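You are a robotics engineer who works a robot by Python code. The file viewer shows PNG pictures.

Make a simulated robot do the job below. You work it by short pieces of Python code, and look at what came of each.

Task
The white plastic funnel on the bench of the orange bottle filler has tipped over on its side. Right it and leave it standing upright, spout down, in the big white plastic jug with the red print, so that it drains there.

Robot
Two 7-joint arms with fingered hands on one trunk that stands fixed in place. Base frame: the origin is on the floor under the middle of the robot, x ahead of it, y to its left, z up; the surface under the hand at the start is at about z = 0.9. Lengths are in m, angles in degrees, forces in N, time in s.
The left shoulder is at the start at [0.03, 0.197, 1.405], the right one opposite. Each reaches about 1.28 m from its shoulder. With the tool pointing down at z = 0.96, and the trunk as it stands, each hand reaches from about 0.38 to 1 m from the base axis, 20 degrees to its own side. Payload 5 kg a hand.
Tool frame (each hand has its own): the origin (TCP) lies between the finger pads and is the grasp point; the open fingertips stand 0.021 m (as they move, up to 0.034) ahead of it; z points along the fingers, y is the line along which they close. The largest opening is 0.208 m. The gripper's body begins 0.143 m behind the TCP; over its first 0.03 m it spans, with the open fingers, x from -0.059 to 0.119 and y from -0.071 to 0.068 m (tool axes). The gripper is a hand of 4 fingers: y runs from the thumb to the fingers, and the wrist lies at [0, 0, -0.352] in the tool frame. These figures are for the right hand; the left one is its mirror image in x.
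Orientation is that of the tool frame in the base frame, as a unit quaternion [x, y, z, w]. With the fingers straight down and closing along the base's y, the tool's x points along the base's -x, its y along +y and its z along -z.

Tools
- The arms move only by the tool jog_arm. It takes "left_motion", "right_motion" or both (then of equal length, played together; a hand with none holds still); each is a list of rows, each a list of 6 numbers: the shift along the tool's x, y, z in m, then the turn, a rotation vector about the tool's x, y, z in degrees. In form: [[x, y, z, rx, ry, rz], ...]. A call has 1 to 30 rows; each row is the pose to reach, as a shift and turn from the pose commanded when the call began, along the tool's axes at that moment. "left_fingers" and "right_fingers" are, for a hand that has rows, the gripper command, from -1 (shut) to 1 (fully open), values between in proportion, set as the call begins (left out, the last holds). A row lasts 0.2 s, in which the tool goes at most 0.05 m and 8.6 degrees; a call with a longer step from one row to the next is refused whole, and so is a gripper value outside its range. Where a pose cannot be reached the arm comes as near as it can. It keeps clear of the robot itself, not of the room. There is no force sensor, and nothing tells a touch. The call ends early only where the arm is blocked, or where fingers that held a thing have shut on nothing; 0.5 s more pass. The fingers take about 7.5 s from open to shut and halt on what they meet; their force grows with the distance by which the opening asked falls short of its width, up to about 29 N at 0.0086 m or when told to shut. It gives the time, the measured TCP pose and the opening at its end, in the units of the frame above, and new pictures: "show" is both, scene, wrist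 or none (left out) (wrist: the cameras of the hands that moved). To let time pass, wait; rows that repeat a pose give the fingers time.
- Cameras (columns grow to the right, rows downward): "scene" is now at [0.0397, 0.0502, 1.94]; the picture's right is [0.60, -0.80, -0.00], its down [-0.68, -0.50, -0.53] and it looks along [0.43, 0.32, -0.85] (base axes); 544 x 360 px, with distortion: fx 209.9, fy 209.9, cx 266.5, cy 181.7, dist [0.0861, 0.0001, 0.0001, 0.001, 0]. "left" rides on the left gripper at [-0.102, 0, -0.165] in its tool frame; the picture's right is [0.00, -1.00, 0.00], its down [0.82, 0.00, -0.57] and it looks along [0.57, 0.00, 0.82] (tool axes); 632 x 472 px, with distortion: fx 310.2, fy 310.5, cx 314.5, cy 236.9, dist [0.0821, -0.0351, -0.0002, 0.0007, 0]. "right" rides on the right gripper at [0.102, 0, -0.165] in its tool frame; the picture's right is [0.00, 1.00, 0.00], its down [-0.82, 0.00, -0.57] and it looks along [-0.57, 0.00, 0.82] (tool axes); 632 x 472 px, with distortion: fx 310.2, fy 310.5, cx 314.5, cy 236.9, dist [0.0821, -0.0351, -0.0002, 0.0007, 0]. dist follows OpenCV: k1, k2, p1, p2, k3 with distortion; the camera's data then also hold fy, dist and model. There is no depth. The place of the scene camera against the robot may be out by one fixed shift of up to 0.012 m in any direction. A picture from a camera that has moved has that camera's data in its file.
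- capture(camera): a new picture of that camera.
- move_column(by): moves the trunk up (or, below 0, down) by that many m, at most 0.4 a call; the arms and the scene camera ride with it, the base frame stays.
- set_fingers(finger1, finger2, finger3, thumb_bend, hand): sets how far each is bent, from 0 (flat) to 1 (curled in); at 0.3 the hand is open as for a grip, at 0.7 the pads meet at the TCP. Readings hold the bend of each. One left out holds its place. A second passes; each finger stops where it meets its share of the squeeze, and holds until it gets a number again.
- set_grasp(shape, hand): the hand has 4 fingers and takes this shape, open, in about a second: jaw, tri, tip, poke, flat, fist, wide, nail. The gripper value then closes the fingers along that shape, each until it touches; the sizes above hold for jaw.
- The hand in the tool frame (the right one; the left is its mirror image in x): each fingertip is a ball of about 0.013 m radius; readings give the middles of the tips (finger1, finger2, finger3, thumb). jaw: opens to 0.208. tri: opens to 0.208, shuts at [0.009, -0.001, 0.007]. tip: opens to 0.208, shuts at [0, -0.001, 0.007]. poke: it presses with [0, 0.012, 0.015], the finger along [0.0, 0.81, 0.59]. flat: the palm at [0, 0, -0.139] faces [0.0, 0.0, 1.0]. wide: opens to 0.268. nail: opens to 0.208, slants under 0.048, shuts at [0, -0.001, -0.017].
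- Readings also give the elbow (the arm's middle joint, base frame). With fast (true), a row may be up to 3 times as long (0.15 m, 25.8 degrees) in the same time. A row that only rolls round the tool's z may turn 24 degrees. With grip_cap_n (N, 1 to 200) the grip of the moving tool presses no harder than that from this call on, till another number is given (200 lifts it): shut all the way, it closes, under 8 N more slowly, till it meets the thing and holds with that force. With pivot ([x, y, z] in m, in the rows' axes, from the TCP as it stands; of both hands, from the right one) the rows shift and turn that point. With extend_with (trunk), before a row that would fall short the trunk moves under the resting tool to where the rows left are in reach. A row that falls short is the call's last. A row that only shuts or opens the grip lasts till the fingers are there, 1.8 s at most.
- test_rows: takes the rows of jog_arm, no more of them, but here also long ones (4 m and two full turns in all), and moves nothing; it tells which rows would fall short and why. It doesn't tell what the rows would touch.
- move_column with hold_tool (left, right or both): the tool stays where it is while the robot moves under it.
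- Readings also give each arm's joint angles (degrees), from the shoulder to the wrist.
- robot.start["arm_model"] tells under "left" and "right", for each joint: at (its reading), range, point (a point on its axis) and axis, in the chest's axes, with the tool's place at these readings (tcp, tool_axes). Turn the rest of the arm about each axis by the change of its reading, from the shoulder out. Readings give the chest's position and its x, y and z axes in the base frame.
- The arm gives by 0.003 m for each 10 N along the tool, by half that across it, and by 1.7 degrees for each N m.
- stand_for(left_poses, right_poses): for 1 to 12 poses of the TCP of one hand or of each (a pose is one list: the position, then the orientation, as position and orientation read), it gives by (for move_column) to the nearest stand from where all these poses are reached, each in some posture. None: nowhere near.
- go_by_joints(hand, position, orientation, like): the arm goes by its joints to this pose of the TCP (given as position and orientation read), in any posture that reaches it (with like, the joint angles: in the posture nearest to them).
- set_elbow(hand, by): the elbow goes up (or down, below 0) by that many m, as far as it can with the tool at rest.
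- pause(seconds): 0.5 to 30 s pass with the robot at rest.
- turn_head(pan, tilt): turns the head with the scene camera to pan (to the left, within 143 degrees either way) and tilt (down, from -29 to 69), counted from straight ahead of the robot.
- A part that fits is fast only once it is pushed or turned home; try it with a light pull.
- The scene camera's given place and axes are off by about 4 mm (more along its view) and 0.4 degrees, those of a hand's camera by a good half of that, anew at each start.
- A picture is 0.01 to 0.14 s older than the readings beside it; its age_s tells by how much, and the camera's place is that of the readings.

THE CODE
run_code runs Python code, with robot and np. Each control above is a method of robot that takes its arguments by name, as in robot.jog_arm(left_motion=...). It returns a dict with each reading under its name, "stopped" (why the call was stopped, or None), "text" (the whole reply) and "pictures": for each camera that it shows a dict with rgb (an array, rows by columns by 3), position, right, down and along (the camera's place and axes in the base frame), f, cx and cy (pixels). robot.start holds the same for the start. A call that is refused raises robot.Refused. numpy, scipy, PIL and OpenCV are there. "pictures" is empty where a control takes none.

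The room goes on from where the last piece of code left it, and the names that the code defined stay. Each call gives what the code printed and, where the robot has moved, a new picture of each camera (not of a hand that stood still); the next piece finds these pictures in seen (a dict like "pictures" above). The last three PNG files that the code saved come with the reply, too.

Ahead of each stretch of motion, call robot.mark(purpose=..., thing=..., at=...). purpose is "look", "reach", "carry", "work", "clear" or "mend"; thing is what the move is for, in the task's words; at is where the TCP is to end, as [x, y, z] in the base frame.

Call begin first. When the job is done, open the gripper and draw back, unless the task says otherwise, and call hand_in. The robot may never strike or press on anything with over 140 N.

Request:
begin()

```text
The code runs in /workdir/runs/start0.
t: 0.0
left_position: [0.5849, 0.632, 1.1434]
left_orientation: [-0.001, 1.0, -0.001, 0.0]
left_finger_gap: 0.2077
left_shape: jaw
left_bend: [0.3, 0.3, 0.3, 0.3]
left_fingertips: [[-0.0369, 0.1169, 0.0076], [0.0006, 0.1177, 0.0081], [0.0368, 0.1172, 0.0073], [0.0001, -0.1201, 0.0056]]
left_joint angles: [22.1, 27.7, -16.6, 91.3, -11.0, 50.4, 60.1]
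left_elbow: [0.2648, 0.4366, 1.7451]
right_position: [0.7531, 0.0232, 1.111]
right_orientation: [0.0, 1.0, -0.001, -0.001]
right_finger_gap: 0.2077
right_shape: jaw
right_bend: [0.3, 0.3, 0.3, 0.3]
right_fingertips: [[0.0371, 0.116, 0.0097], [0.0006, 0.1157, 0.0084], [-0.0366, 0.116, 0.0092], [0.0001, -0.1194, 0.006]]
right_joint angles: [-26.6, 52.9, -14.6, 81.9, -9.5, 52.2, -66.8]
right_elbow: [0.3978, -0.1217, 1.7017]
trunk travel left (down, up): [-0.258, 0.232]
chest position: [0.0066, 0.0039, 1.4031]
chest axes: [[1.0, 0.0004, -0.0041], [-0.0004, 1.0, -0.0023], [0.0041, 0.0023, 1.0]]
head pan, tilt: [36.6, 57.4]
at 0 s; pictures: scene, right, left
```

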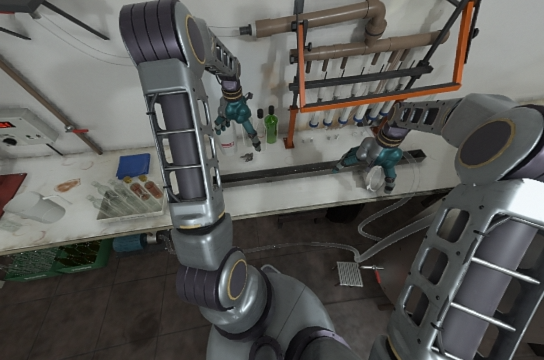

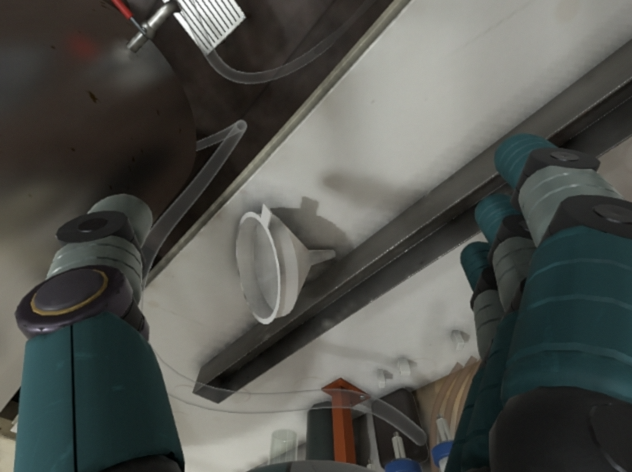

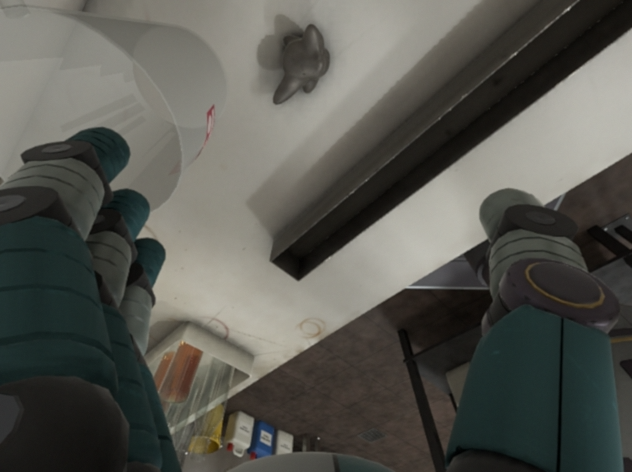

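```python
from PIL import Image
import cv2
S=robot.start
print(S.keys())
for k,p in S['pictures'].items():
    print(k,{a:b for a,b in p.items() if a!='rgb'})
print(S['arm_model'])
def up(p,name,box=None,s=3):
    im=Image.fromarray(p['rgb'])
    if box: im=im.crop(box)
    im.resize((int(im.width*s),int(im.height*s)),Image.BICUBIC).save(name)
up(S['pictures']['scene'],'s0.png',None,3)
up(S['pictures']['right'],'r0.png',(190,160,390,360),5)
up(S['pictures']['left'],'l0.png',None,2)
```

```text
dict_keys(['stopped', 'text', 't', 'left_position', 'left_orientation', 'left_finger_gap', 'left_shape', 'left_bend', 'left_fingertips', 'left_joint angles', 'left_elbow', 'right_position', 'right_orientation', 'right_finger_gap', 'right_shape', 'right_bend', 'right_fingertips', 'right_joint angles', 'right_elbow', 'trunk travel left (down, up)', 'chest position', 'chest axes', 'head pan, tilt', 'pictures', 'arm_model'])
scene {'position': array([0.0397, 0.0502, 1.94  ]), 'right': array([ 5.971e-01, -8.021e-01, -6.000e-04]), 'down': array([-0.6783, -0.5045, -0.5342]), 'along': array([ 0.4282,  0.3194, -0.8454]), 'f': 209.9, 'cx': 266.5, 'cy': 181.7, 'fy': 209.9, 'dist': array([0.0861, 0.0001, 0.0001, 0.001 , 0.    ]), 'model': 'radial', 'age_s': 0.023}
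right {'position': array([0.6516, 0.0227, 1.2767]), 'right': array([ 0.0029,  1.    , -0.0013]), 'down': array([ 0.8206, -0.0017,  0.5715]), 'along': array([ 0.5715, -0.0027, -0.8206]), 'f': 310.2, 'cx': 314.5, 'cy': 236.9, 'fy': 310.5, 'dist': array([ 0.0821, -0.0351, -0.0002,  0.0007,  0.    ]), 'model': 'radial', 'age_s': 0.049}
left {'position': array([0.6874, 0.6339, 1.3074]), 'right': array([ 0.0057, -1.    ,  0.0029]), 'down': array([-0.8203, -0.003 ,  0.5719]), 'along': array([-0.5719, -0.0056, -0.8203]), 'f': 310.2, 'cx': 314.5, 'cy': 236.9, 'fy': 310.5, 'dist': array([ 0.0821, -0.0351, -0.0002,  0.0007,  0.    ]), 'model': 'radial', 'age_s': 0.049}
{'left': {'at': [22.12, 27.66, -16.59, 91.28, -10.95, 50.35, 60.05], 'range': [[-129.0, 129.0], [-84.0, 118.0], [-147.0, 147.0], [2.0, 147.0], [-164.0, 164.0], [-115.0, 115.0], [-172.0, 172.0]], 'point': [[0.0249, 0.133, -0.1651], [0.0242, 0.1936, 0.0023], [0.0854, 0.2605, 0.1135], [0.2577, 0.4337, 0.3465], [0.3717, 0.5089, 0.2901], [0.5734, 0.6251, 0.1004], [0.574, 0.6253, 0.0304]], 'axis': [[-0.0039, 0.3407, 0.9402], [-0.3752, 0.871, -0.3172], [-0.4268, -0.4661, -0.775], [-0.5944, 0.7904, -0.148], [-0.6718, -0.387, 0.6317], [-0.4996, 0.8663, -0.0007], [-0.0075, -0.0035, 1.0]], 'slides': [False, False, False, False, False, False, False], 'tcp': [0.5761, 0.6263, -0.2518], 'tool_axes': [[-1.0, -0.0005, -0.0075], [-0.0005, 1.0, 0.0035], [0.0075, 0.0035, -1.0]]}, 'right': {'at': [-26.58, 52.95, -14.62, 81.94, -9.5, 52.23, -66.77], 'range': [[-129.0, 129.0], [-84.0, 118.0], [-147.0, 147.0], [2.0, 147.0], [-164.0, 164.0], [-115.0, 115.0], [-172.0, 172.0]], 'point': [[0.0249, -0.1387, -0.1657], [0.0242, -0.2001, 0.0014], [0.1262, -0.1819, 0.1006], [0.3917, -0.1263, 0.3017], [0.5215, -0.0783, 0.2498], [0.7409, 0.0161, 0.0678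], [0.7414, 0.0164, -0.0022]], 'axis': [[0.0039, 0.3451, -0.9386], [-0.4487, 0.8394, 0.3067], [0.7109, 0.1273, 0.6917], [-0.2975, 0.9456, 0.1318], [0.7307, 0.3144, -0.6061], [-0.3949, 0.9187, 0.0005], [0.0073, 0.0037, -1.0]], 'slides': [False, False, False, False, False, False, False], 'tcp': [0.7434, 0.0174, -0.2843], 'tool_axes': [[-1.0, -0.0004, -0.0073], [-0.0005, 1.0, 0.0037], [0.0073, 0.0037, -1.0]]}}
at 0 s; pictures: s0.png, r0.png, l0.png
```

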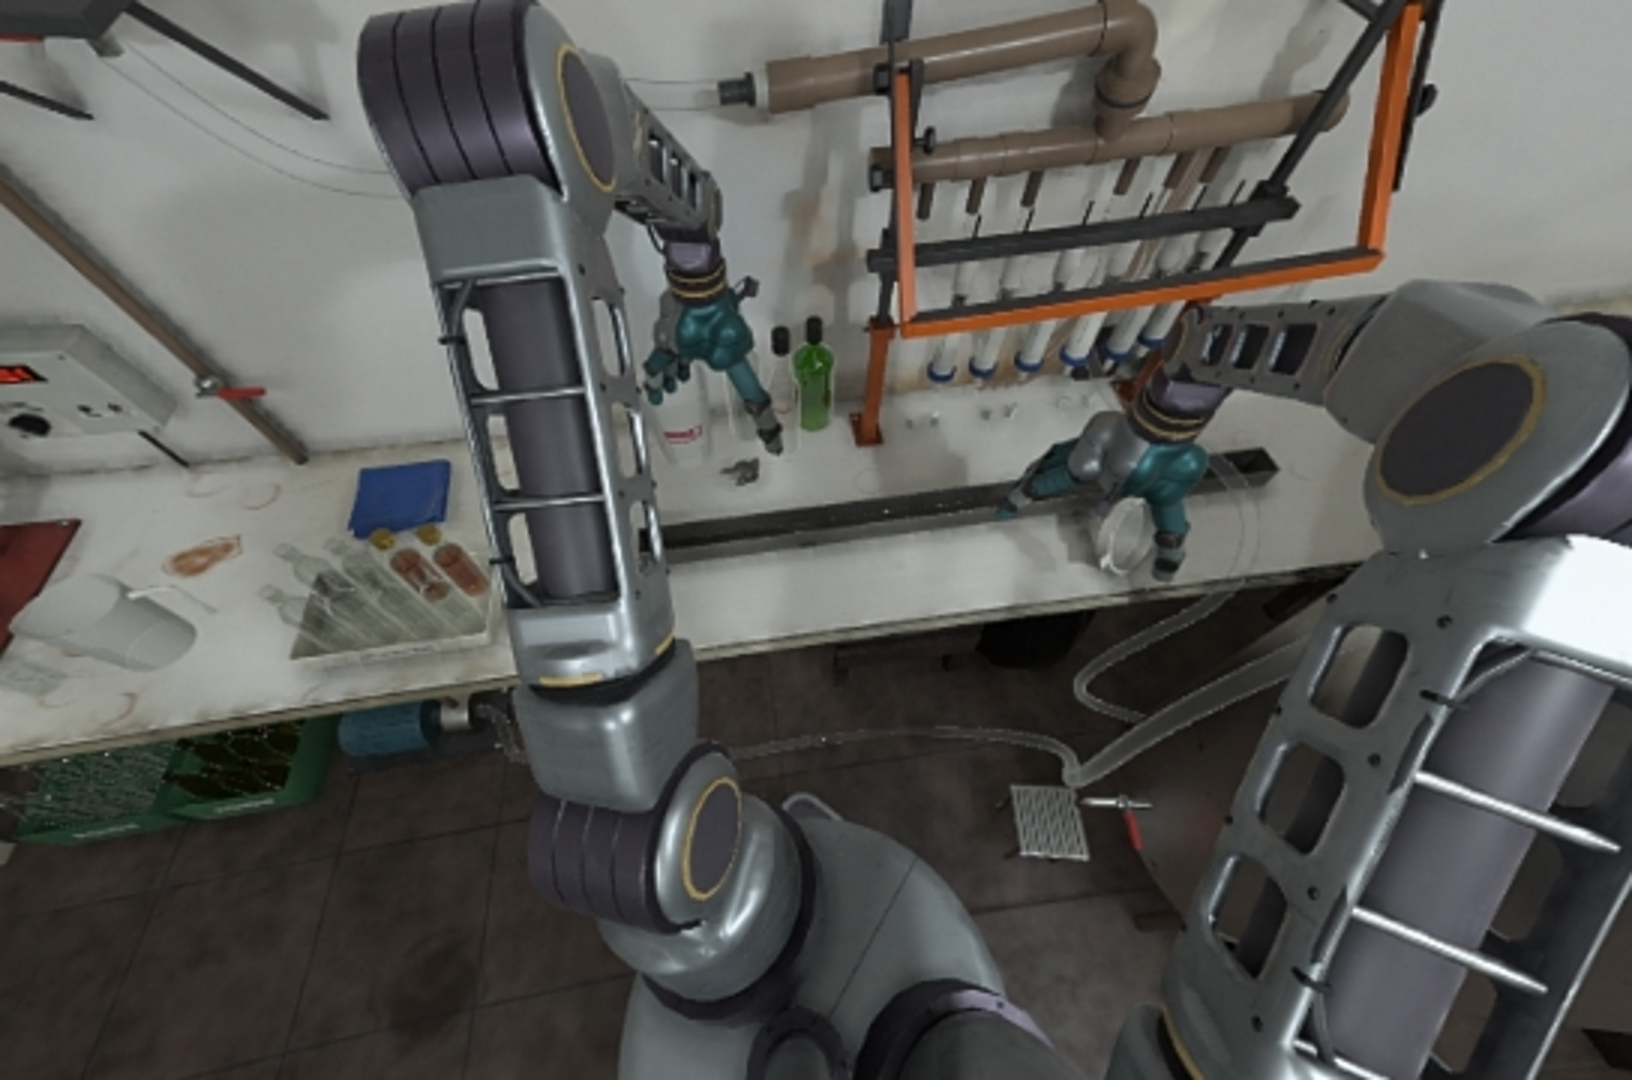

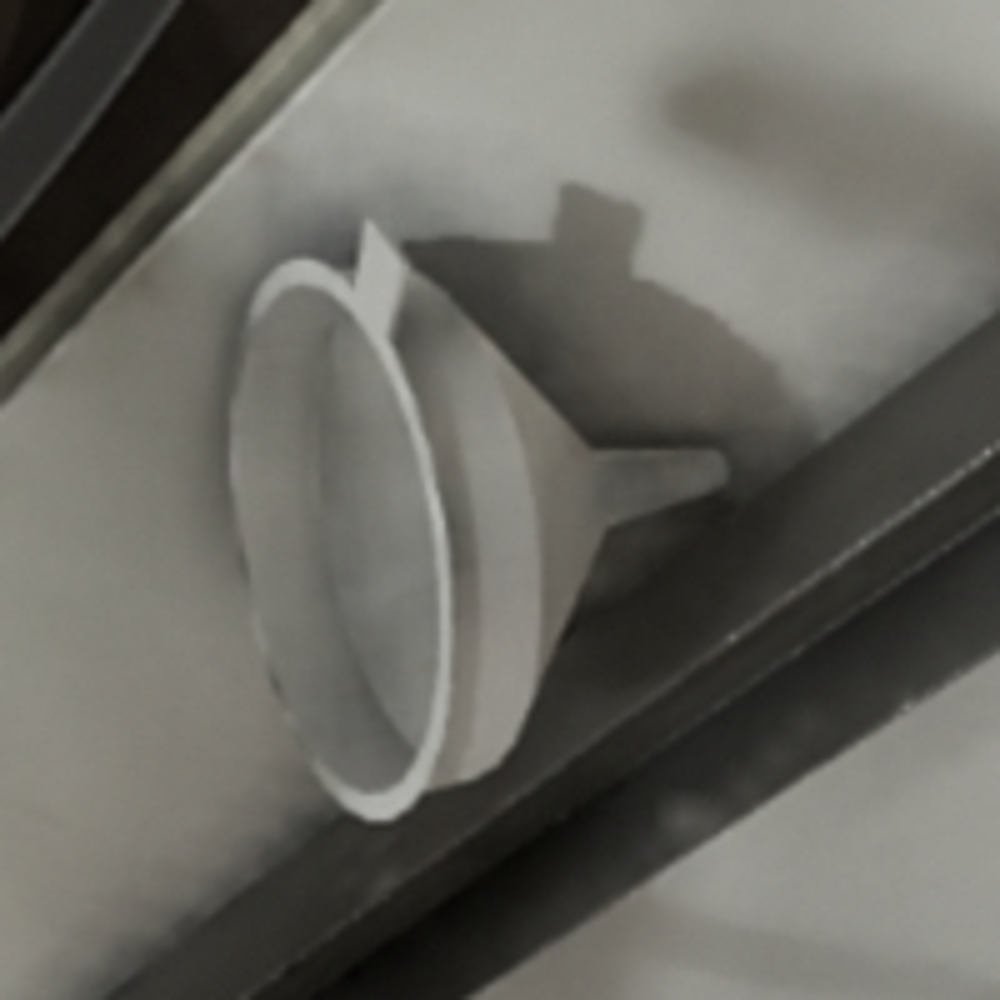

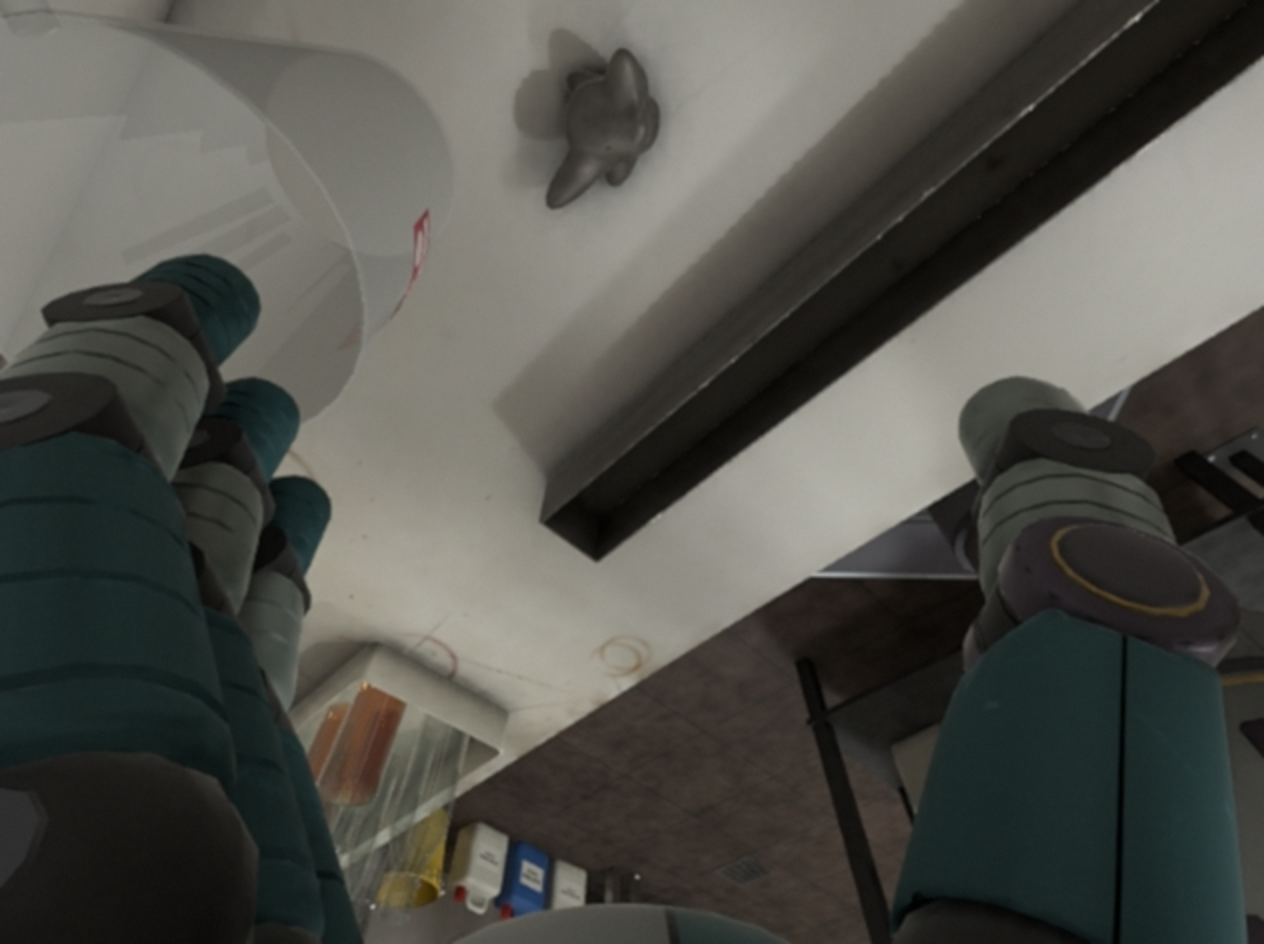

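```python
from scipy.spatial.transform import Rotation as Rot
from scipy.optimize import least_squares
def K(p): return np.array([[p['f'],0,p['cx']],[0,p['fy'],p['cy']],[0,0,1.]])
def Rc(p):
    M=np.array([p['right'],p['down'],p['along']]).T
    u,_,vt=np.linalg.svd(M); return u@vt
def ray(p,uv):
    n=cv2.undistortPoints(np.array(uv,float).reshape(-1,1,2),K(p),np.array(p['dist'],float)).reshape(-1,2)
    d=np.c_[n,np.ones(len(n))]@Rc(p).T
    d/=np.linalg.norm(d,axis=1)[:,None]
    return d if np.ndim(uv)>1 else d[0]
def proj(p,X):
    X=np.array(X,float); one=X.ndim==1
    c=(X.reshape(-1,3)-p['position'])@Rc(p)
    uv,_=cv2.projectPoints(c,np.zeros(3),np.zeros(3),K(p),np.array(p['dist'],float))
    uv=uv.reshape(-1,2); return uv[0] if one else uv
def onz(p,uv,z):
    d=ray(p,uv); o=np.array(p['position'])
    if d.ndim==1: return o+d*(z-o[2])/d[2]
    return o+d*((z-o[2])/d[:,2])[:,None]
def tri(obs):
    A=np.zeros((3,3));b=np.zeros(3)
    for p,uv in obs:
        d=ray(p,uv);M=np.eye(3)-np.outer(d,d);A+=M;b+=M@p['position']
    X=np.linalg.solve(A,b)
    return X,[np.round(proj(p,X)-np.array(uv),1) for p,uv in obs]
np.set_printoptions(precision=4,suppress=True,linewidth=150)
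def avgcap(cam,n=8):
    ps=[robot.capture(camera=cam)['pictures'][cam] for i in range(n)]
    p=dict(ps[-1]); p['rgb']=np.mean([q['rgb'].astype(float) for q in ps],0).round().astype(np.uint8); return p
from PIL import ImageDraw
def zoom(p,name,box,s,pts=None,lines=None,grid=10,lo=None,hi=None):
    a=p['rgb'].astype(float)
    if lo is not None: a=np.clip((a-lo)/(hi-lo)*255,0,255)
    im=Image.fromarray(a.astype(np.uint8)).crop(box)
    im=im.resize((int(im.width*s),int(im.height*s)),Image.BICUBIC)
    d=ImageDraw.Draw(im)
    T=lambda u,v:((u-box[0]+.5)*s,(v-box[1]+.5)*s)
    if grid:
        for u in range((box[0]//grid+1)*grid,box[2],grid):
            x,_=T(u,0); d.line([x,0,x,8],fill=(255,255,0)); d.text((x+2,8),str(u),fill=(255,255,0))
        for v in range((box[1]//grid+1)*grid,box[3],grid):
            _,y=T(0,v); d.line([0,y,8,y],fill=(255,255,0)); d.text((10,y-5),str(v),fill=(255,255,0))
    if pts is not None:
        for u,v in pts:
            x,y=T(u,v); d.ellipse([x-2,y-2,x+2,y+2],fill=(255,0,0))
    if lines is not None:
        for L in lines:
            d.line([T(u,v) for u,v in L],fill=(0,255,0))
    im.save(name)
s0=avgcap('scene');r0=avgcap('right');l0=avgcap('left')
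zoom(s0,'a.png',(195,85,305,185),10)
zoom(s0,'b.png',(325,120,435,210),10)
zoom(l0,'c.png',(0,0,260,250),4,grid=20,lo=70,hi=170)
```

```text
at 0 s; pictures: a.png, b.png, c.png
```

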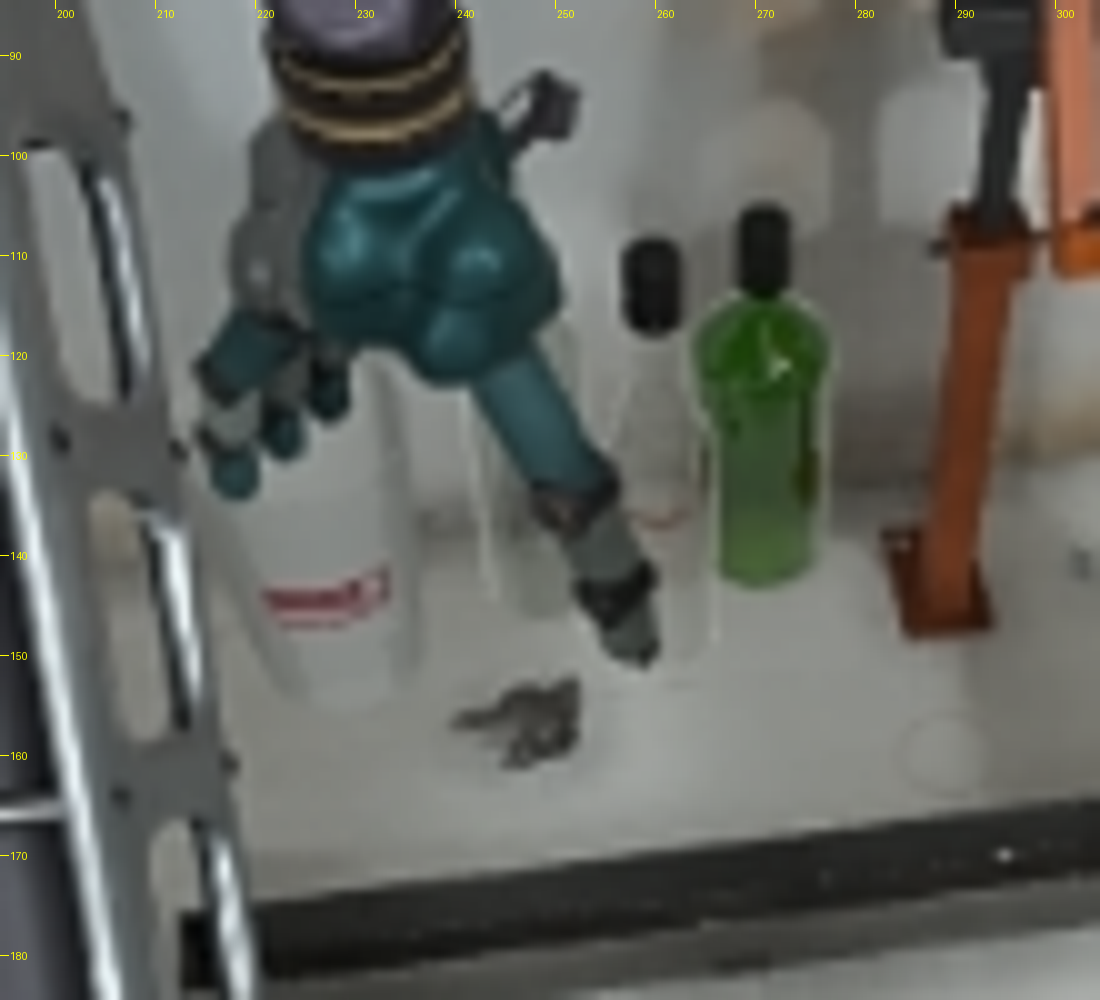

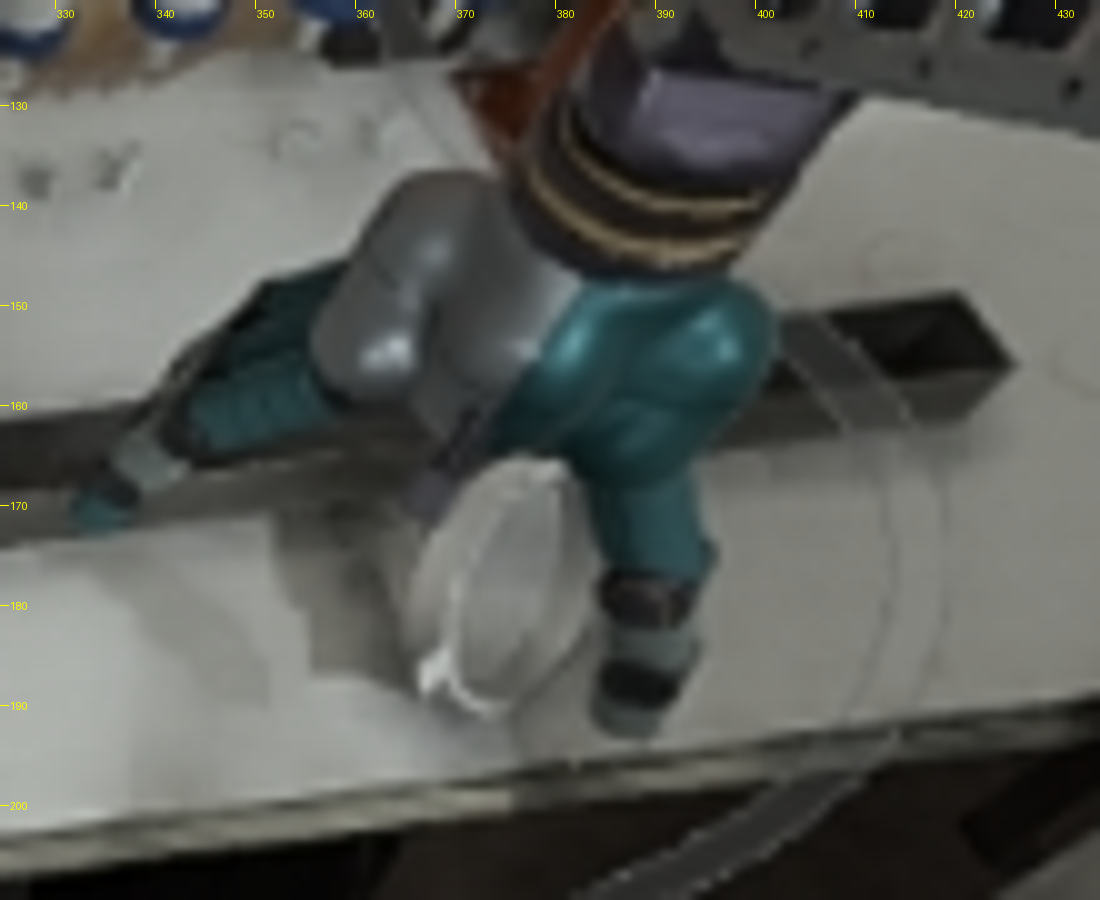

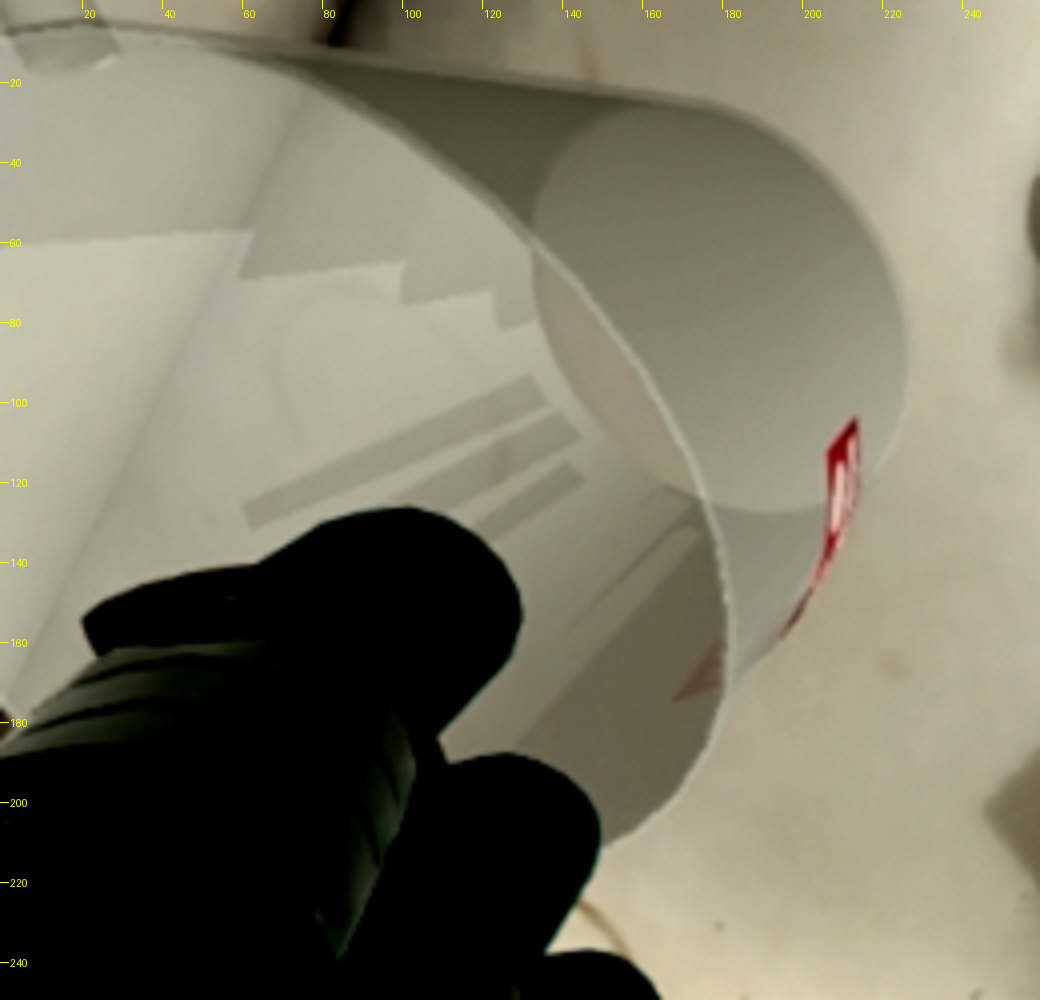

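```python
# tray end corners for calibrating
print('tray R',tri([(s0,(425.8,155.8)),(r0,(192.5,392))]), tri([(s0,(420.3,148.8)),(r0,(218,404))]))
print('figure',tri([(s0,(239.7,156.6)),(l0,(275,102))]))
c=lambda x,y:(x/4-.5,y/4-.5)
bot=[c(*q) for q in [(533,280),(545,340),(590,415),(660,480),(770,513),(870,470),(905,400),(908,330),(880,230),(820,155),(740,108),(640,107),(570,150),(540,200)]]
rim=[c(*q) for q in [(170,40),(260,62),(340,100),(420,150),(530,240),(620,345),(680,440),(715,530),(730,620),(728,700),(700,770),(650,822),(610,845)]]
def circ(P):
    A=np.c_[2*P[:,:2],np.ones(len(P))];b=(P[:,:2]**2).sum(1);x=np.linalg.lstsq(A,b,rcond=None)[0]
    r=np.sqrt(x[2]+x[0]**2+x[1]**2);return x[:2],r,np.std(np.linalg.norm(P[:,:2]-x[:2],axis=1))
for z in (0.89,0.9,0.91): print('bot',z,circ(onz(l0,bot,z)))
for z in np.arange(1.04,1.15,0.01): print('rim',round(z,3),circ(onz(l0,rim,z)))
print(onz(s0,(229,155.5),0.9))
zoom(r0,'a.png',(220,190,350,335),8,lo=40,hi=210)
zoom(s0,'b.png',(0,160,180,260),7)
```

```text
tray R (array([ 1.2133, -0.2016,  0.963 ]), [array([-0., -0.]), array([-0., -0.])]) (array([ 1.2441, -0.1604,  0.9682]), [array([-0.1, -0.2]), array([-0.6, -0.4])])
figure (array([0.606 , 0.6789, 0.9186]), [array([0.2, 0. ]), array([-0.7,  0.5])])
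bot 0.89 (array([0.6221, 0.7908]), np.float64(0.05389413231735304), np.float64(0.001021069742648947))
bot 0.9 (array([0.6236, 0.787 ]), np.float64(0.052602945630300414), np.float64(0.0009966071230359112))
bot 0.91 (array([0.6252, 0.7833]), np.float64(0.051311758943254356), np.float64(0.0009721445034228562))
rim 1.04 (array([0.6043, 0.8299]), np.float64(0.0835077120885128), np.float64(0.0003645767600652121))
rim 1.05 (array([0.6074, 0.8226]), np.float64(0.08038476100068709), np.float64(0.00035094262543300023))
rim 1.06 (array([0.6105, 0.8152]), np.float64(0.07726180991286298), np.float64(0.0003373084908007886))
rim 1.07 (array([0.6136, 0.8079]), np.float64(0.0741388588250235), np.float64(0.00032367435616859416))
rim 1.08 (array([0.6167, 0.8006]), np.float64(0.071015907737201), np.float64(0.00031004022153639484))
rim 1.09 (array([0.6198, 0.7932]), np.float64(0.06789295664936919), np.float64(0.00029640608690418646))
rim 1.1 (array([0.6229, 0.7859]), np.float64(0.06477000556153618), np.float64(0.0002827719522719946))
rim 1.11 (array([0.626 , 0.7786]), np.float64(0.061647054473718876), np.float64(0.00026913781763977015))
rim 1.12 (array([0.6291, 0.7712]), np.float64(0.0585241033858923), np.float64(0.00025550368300756036))
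rim 1.13 (array([0.6322, 0.7639]), np.float64(0.05540115229805687), np.float64(0.00024186954837537202))
rim 1.14 (array([0.6354, 0.7566]), np.float64(0.05227820121023969), np.float64(0.0002282354137431552))
[0.5822 0.7512 0.9   ]
at 0 s; pictures: a.png, b.png
```

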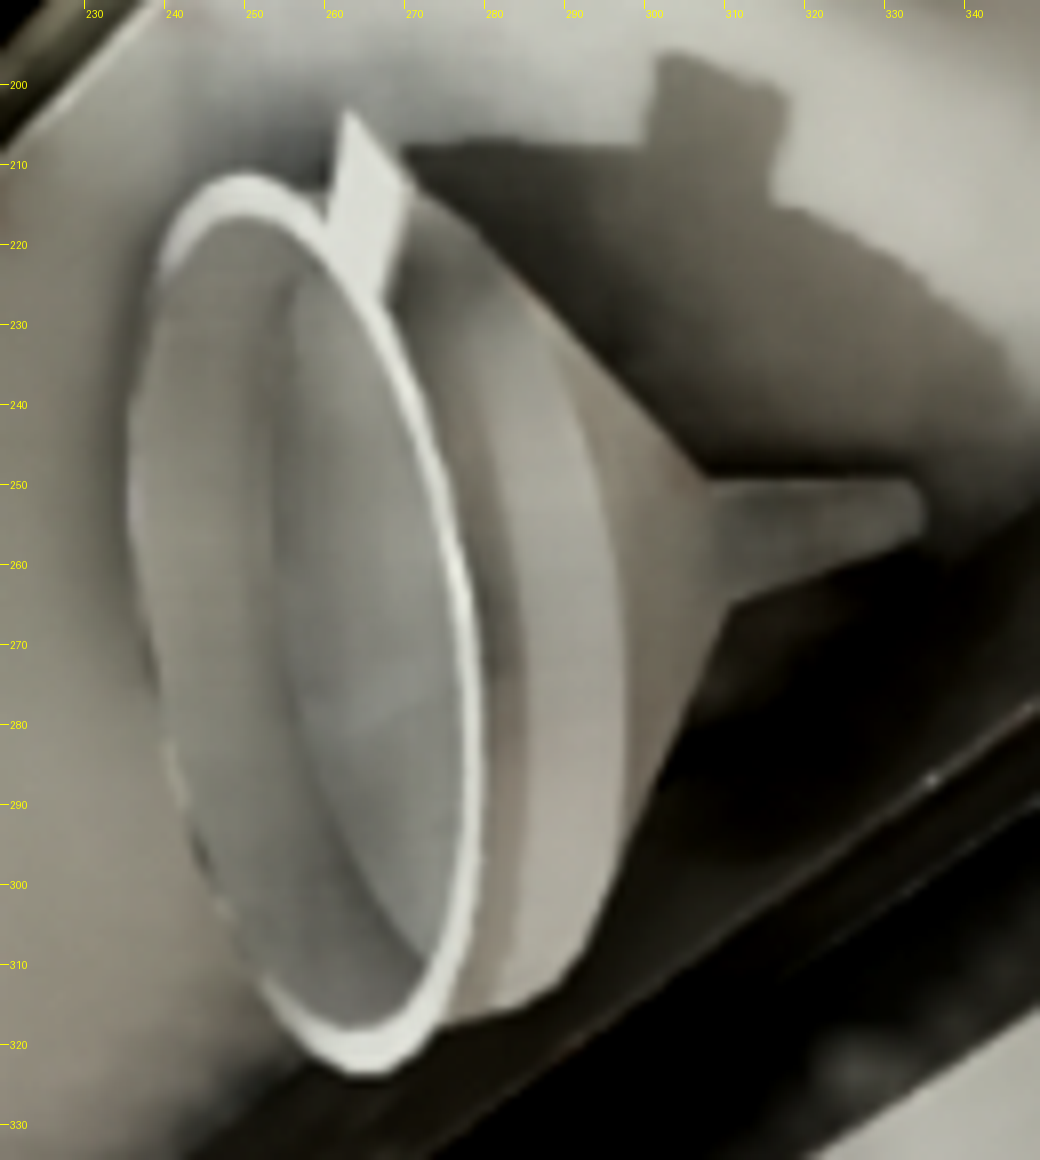

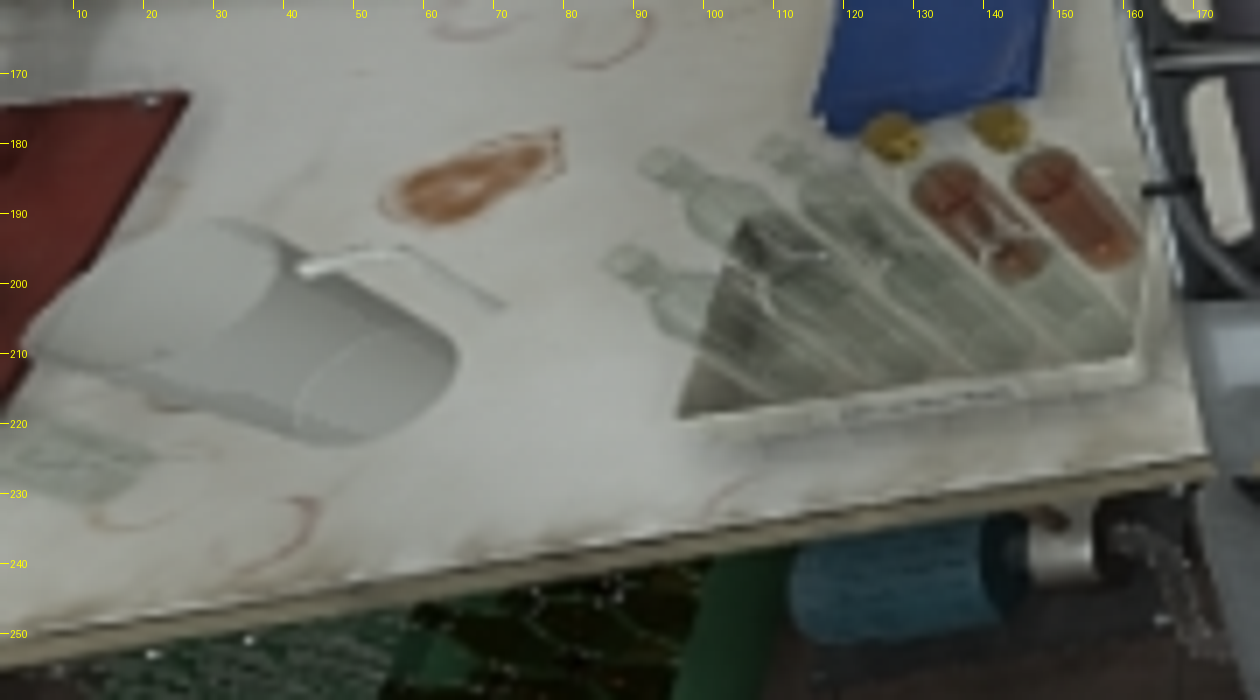

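```python
c8=lambda x,y:(220+x/8-.5,190+y/8-.5)
outer=[c8(*q) for q in [(245,173),(200,188),(165,240),(135,400),(127,480),(140,610),(165,760),(220,915),(265,995),(320,1058),(370,1077),(415,1055),(455,990),(480,900),(487,780),(478,620),(450,490),(415,370),(300,192)]]
inner=[c8(*q) for q in [(245,213),(200,232),(290,228),(340,285),(385,370),(430,500),(455,630),(464,780),(455,900),(420,985),(360,1032),(310,1020)]]
cs=lambda x,y:(325+x/10-.5,120+y/10-.5)
souter=[cs(*q) for q in [(545,458),(575,485),(592,540),(585,610),(550,670),(490,717),(455,700),(443,640),(455,580),(490,510)]]
def axis_of(az,el): return np.array([np.cos(el)*np.cos(az),np.cos(el)*np.sin(az),np.sin(el)])
def basis(n):
    e1=np.cross([0,0,1.],n); 
    if np.linalg.norm(e1)<1e-6: e1=np.array([1.,0,0])
    e1/=np.linalg.norm(e1); return e1,np.cross(n,e1)
def ring(C,n,r,N=360):
    e1,e2=basis(n);t=np.linspace(0,2*np.pi,N+1)
    return C+r*(np.cos(t)[:,None]*e1+np.sin(t)[:,None]*e2)
def dpoly(P,pts):
    a=P[:-1];d=P[1:]-a;out=[]
    for q in np.array(pts):
        t=np.clip(((q-a)*d).sum(1)/((d*d).sum(1)+1e-12),0,1);e=q-a-t[:,None]*d;dd=np.linalg.norm(e,axis=1);i=dd.argmin()
        out.append(dd[i]*np.sign(d[i,0]*e[i,1]-d[i,1]*e[i,0]))
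    return np.array(out)
tip_uv=c8(912,512); neck_uv=c8(722,541)
def res(x):
    C=x[:3];n=axis_of(x[3],x[4])
    return np.r_[dpoly(proj(r0,ring(C,n,x[5])),outer),dpoly(proj(r0,ring(C,n,x[6])),inner),0.7*dpoly(proj(s0,ring(C,n,x[5])),souter),proj(r0,C-n*x[7])-tip_uv,proj(r0,C-n*x[8])-neck_uv]
x0=np.r_[onz(r0,(258,267),0.95),-1.7,0.5,0.07,0.065,0.12,0.08]
f=least_squares(res,x0);print(f.x,np.degrees(f.x[3:5]),np.abs(f.fun).max(),f.fun.std())
C=f.x[:3];n=axis_of(*f.x[3:5]);print('n',n,'tip',C-n*f.x[7],'lowest',ring(C,n,f.x[5])[:,2].min())
def onplane(p,uv,C,n):
    d=ray(p,uv);o=p['position'];return o+d*((C-o)@n)/(d@n)
e1,e2=basis(n)
for q in [(347,108),(415,188),(385,305),(328,222)]:
    X=onplane(r0,c8(*q),C,n);print('tab',X,(X-C)@e1,(X-C)@e2,np.linalg.norm(X-C),proj(s0,X))
sh=[c8(*q) for q in [(560,360),(595,490),(620,610),(627,720),(622,840),(590,940),(555,988)]]
g=least_squares(lambda x:dpoly(proj(r0,ring(C-n*x[0],n,x[1])),sh),[0.025,0.065]);print('shoulder',g.x,g.fun)
g2=least_squares(lambda x:dpoly(proj(r0,ring(C-n*x[0],n,x[1])),[c8(*q) for q in [(300,290),(275,450),(278,620),(305,760),(360,880),(420,960)]]),[0.025,0.065]);print('shoulder in',g2.x,g2.fun)
zoom(r0,'a.png',(220,190,350,335),8,lo=40,hi=210,lines=[proj(r0,ring(C,n,f.x[5])),proj(r0,ring(C,n,f.x[6])),proj(r0,ring(C-n*g.x[0],n,g.x[1])),proj(r0,ring(C-n*f.x[8],n,0.012)),proj(r0,ring(C-n*f.x[7],n,0.006))])
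zoom(s0,'b.png',(325,120,435,210),10,lines=[proj(s0,ring(C,n,f.x[5])),proj(s0,ring(C-n*g.x[0],n,g.x[1]))])
```

```text
[ 0.8848 -0.0471  1.0025 -1.8198  0.5252  0.0648  0.0587  0.1123  0.0747] [-104.2655   30.0939] 1.99780374237439 0.5843586768423786
n [-0.2132 -0.8385  0.5014] tip [0.9087 0.0471 0.9462] lowest 0.9464094780925261
tab [ 0.8051 -0.031   0.9955] -0.08118914418231814 -0.008048435379179947 0.08158709729552878 [368.3077 186.8346]
tab [ 0.8061 -0.0203  1.0138] -0.08280272988067595 0.013121599773371108 0.08383596159348755 [367.8054 183.7626]
tab [ 0.8242 -0.0258  1.0123] -0.06398283985712555 0.011404733074235052 0.06499132044109526 [370.1919 182.0545]
tab [ 0.8219 -0.0351  0.9957] -0.06383115568661574 -0.007778395193629828 0.06430334258868088 [370.459  184.9774]
shoulder [0.0219 0.0615] [ 0.422  -0.4979 -0.1212 -0.121   0.38    0.0689 -0.1423]
shoulder in [0.0211 0.0581] [-0.5086 -0.9593  0.0606  0.7807  0.2911  0.3095]
at 0 s; pictures: a.png, b.png
```

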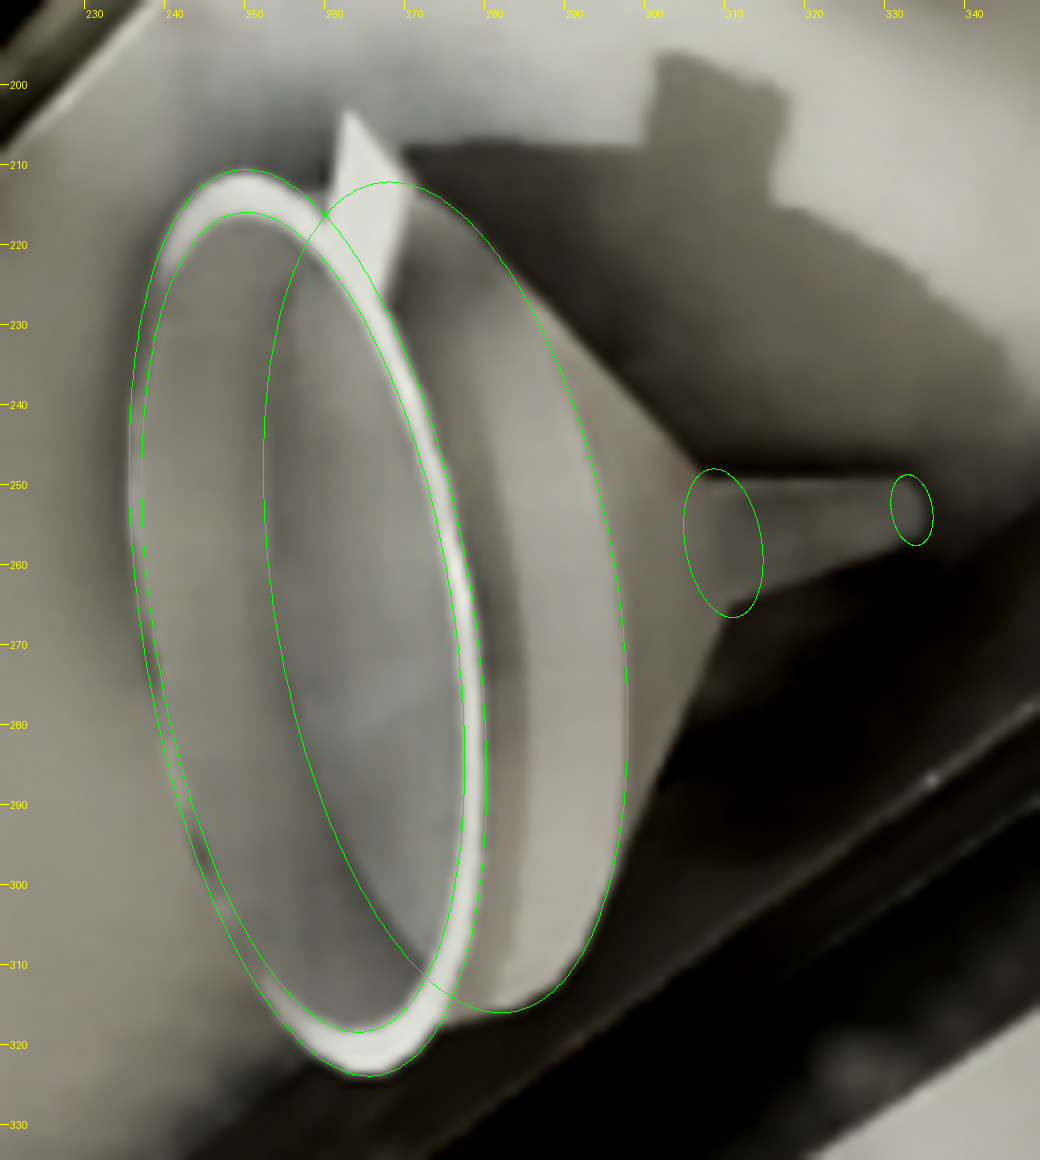

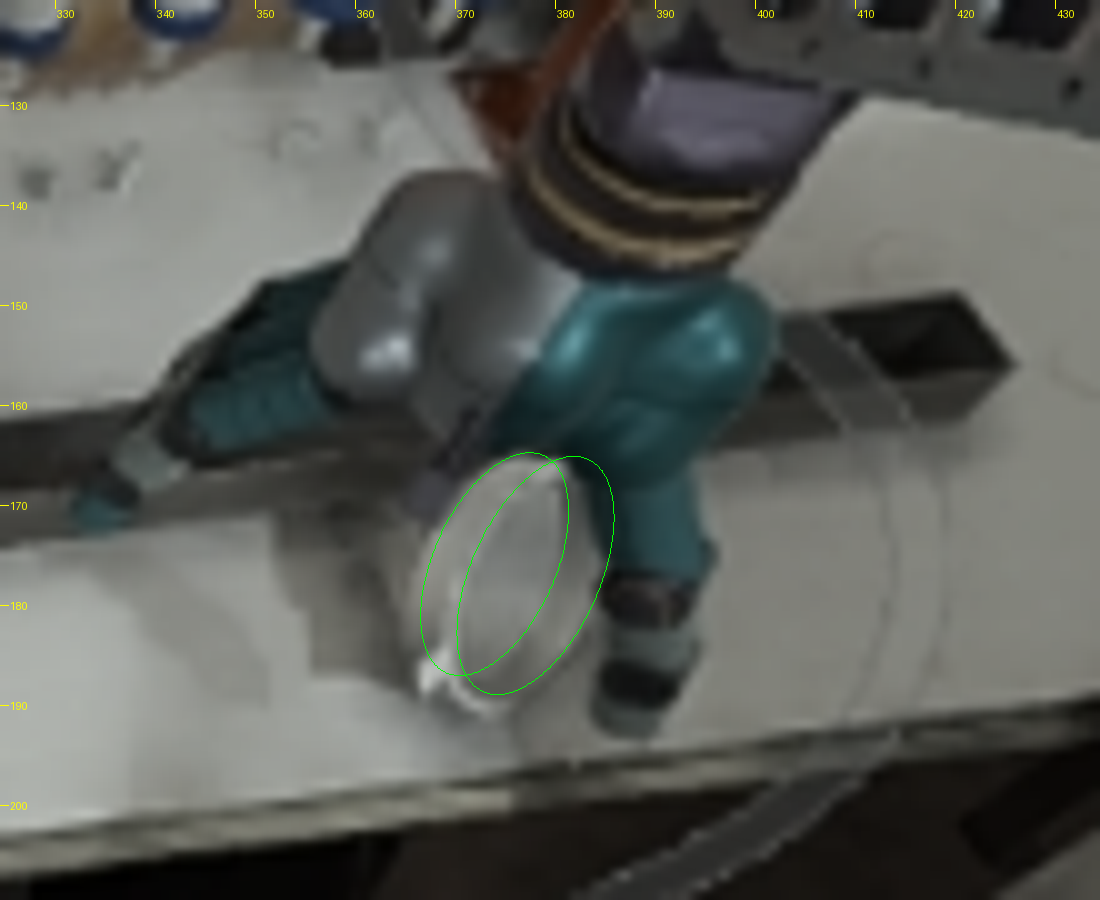

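```python
shin=[c8(*q) for q in [(300,290),(275,450),(278,620),(305,760),(360,880),(420,960)]]
def fitf(zt):
    def res(x):
        C=x[:3];n=axis_of(x[3],x[4])
        return np.r_[dpoly(proj(r0,ring(C,n,x[5])),outer),dpoly(proj(r0,ring(C,n,x[6])),inner),proj(r0,C-n*x[7])-tip_uv,proj(r0,C-n*x[8])-neck_uv,dpoly(proj(r0,ring(C-n*x[9],n,x[10])),sh),
          1000*(ring(C-n*x[9],n,x[10])[:,2].min()-zt),1000*(ring(C-n*x[7],n,0.0055)[:,2].min()-zt)]
    ff=least_squares(res,np.r_[f.x,0.022,0.062]);return ff
for zt in (0.89,0.9,0.91):
    ff=fitf(zt);print(zt,ff.x,np.degrees(ff.x[3:5]),ff.fun.std())
ff=fitf(0.9);C=ff.x[:3];n=axis_of(*ff.x[3:5]);print(n,C-n*ff.x[7])
print('edge R',onz(r0,[(411,0),(300,127),(152,282)],0.9))
print('edge L',onz(l0,[(632,152),(405,288),(252,378)],0.9))
print('edge S',onz(s0,[(325,203.2),(380,195.8),(434,188.8),(170,224),(60,241)],0.9))
print('tray top R',onz(r0,[(336,287),(632,42),(192.5,392)],0.96),onz(r0,[(336,287),(632,42),(192.5,392)],0.95))
print('tray foot R',onz(r0,[(349,252),(600,60)],0.9))
print('tray L',onz(l0,[(271,260),(299,280),(578,0),(632,29)],0.95))
print('tray S',onz(s0,[(213,176),(304,164.5),(304,172),(222,182.5)],0.95),onz(s0,[(304,177)],0.9))
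print('wall',onz(s0,[(100,152),(150,146),(280,135)],0.9))
print('bottles',onz(s0,[(271,140),(249,143),(260,150),(288,143)],0.9))
zoom(s0,'b.png',(325,120,435,210),10,lines=[proj(s0,ring(C,n,ff.x[5])),proj(s0,ring(C-n*ff.x[9],n,ff.x[10]))])
zoom(r0,'a.png',(0,0,632,472),2.4,grid=50)
zoom(s0,'c.png',(230,0,500,180),5.5,grid=20)
```

```text
0.89 [ 0.9195 -0.0575  0.962  -1.822   0.5316  0.0741  0.0673  0.1311  0.0862  0.0257  0.0693] [-104.3917   30.4613] 0.36726131496502823
0.9 [ 0.9125 -0.0554  0.9702 -1.8219  0.5314  0.0722  0.0656  0.1276  0.084   0.025   0.0676] [-104.3849   30.4443] 0.3590256624104881
0.91 [ 0.9055 -0.0533  0.9783 -1.8217  0.531   0.0702  0.0639  0.1241  0.0817  0.0243  0.0658] [-104.3781   30.4264] 0.35065899744901696
[-0.2142 -0.8351  0.5067] [0.9398 0.0511 0.9055]
edge R [[ 0.6424  0.1131  0.9   ]
 [ 0.7563  0.0048  0.9   ]
 [ 1.002  -0.2409  0.9   ]]
edge L [[0.5388 0.2207 0.9   ]
 [0.2924 0.4683 0.9   ]
 [0.0103 0.7717 0.9   ]]
edge S [[ 0.6457  0.1039  0.9   ]
 [ 0.8646 -0.1109  0.9   ]
 [ 1.0753 -0.3177  0.9   ]
 [ 0.067   0.6863  0.9   ]
 [-0.2729  1.0225  0.9   ]]
tray top R [[ 0.9575  0.0514  0.96  ]
 [ 0.6743  0.2876  0.96  ]
 [ 1.2187 -0.2037  0.96  ]] [[ 0.9671  0.0523  0.95  ]
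 [ 0.675   0.2959  0.95  ]
 [ 1.2366 -0.2108  0.95  ]]
tray foot R [[0.9422 0.0741 0.9   ]
 [0.6944 0.3138 0.9   ]]
tray L [[0.3964 0.6955 0.95  ]
 [0.3567 0.6551 0.95  ]
 [0.6958 0.3986 0.95  ]
 [0.6745 0.338  0.95  ]]
tray S [[0.3913 0.6895 0.95  ]
 [0.768  0.3191 0.95  ]
 [0.722  0.2912 0.95  ]
 [0.3896 0.6192 0.95  ]] [[0.7255 0.2845 0.9   ]]
wall [[0.1312 1.3882 0.9   ]
 [0.3388 1.2009 0.9   ]
 [0.9217 0.5935 0.9   ]]
bottles [[0.8486 0.6157 0.9   ]
 [0.7401 0.7167 0.9   ]
 [0.7359 0.6217 0.9   ]
 [0.8937 0.5098 0.9   ]]
at 0 s; pictures: b.png, a.png, c.png
```

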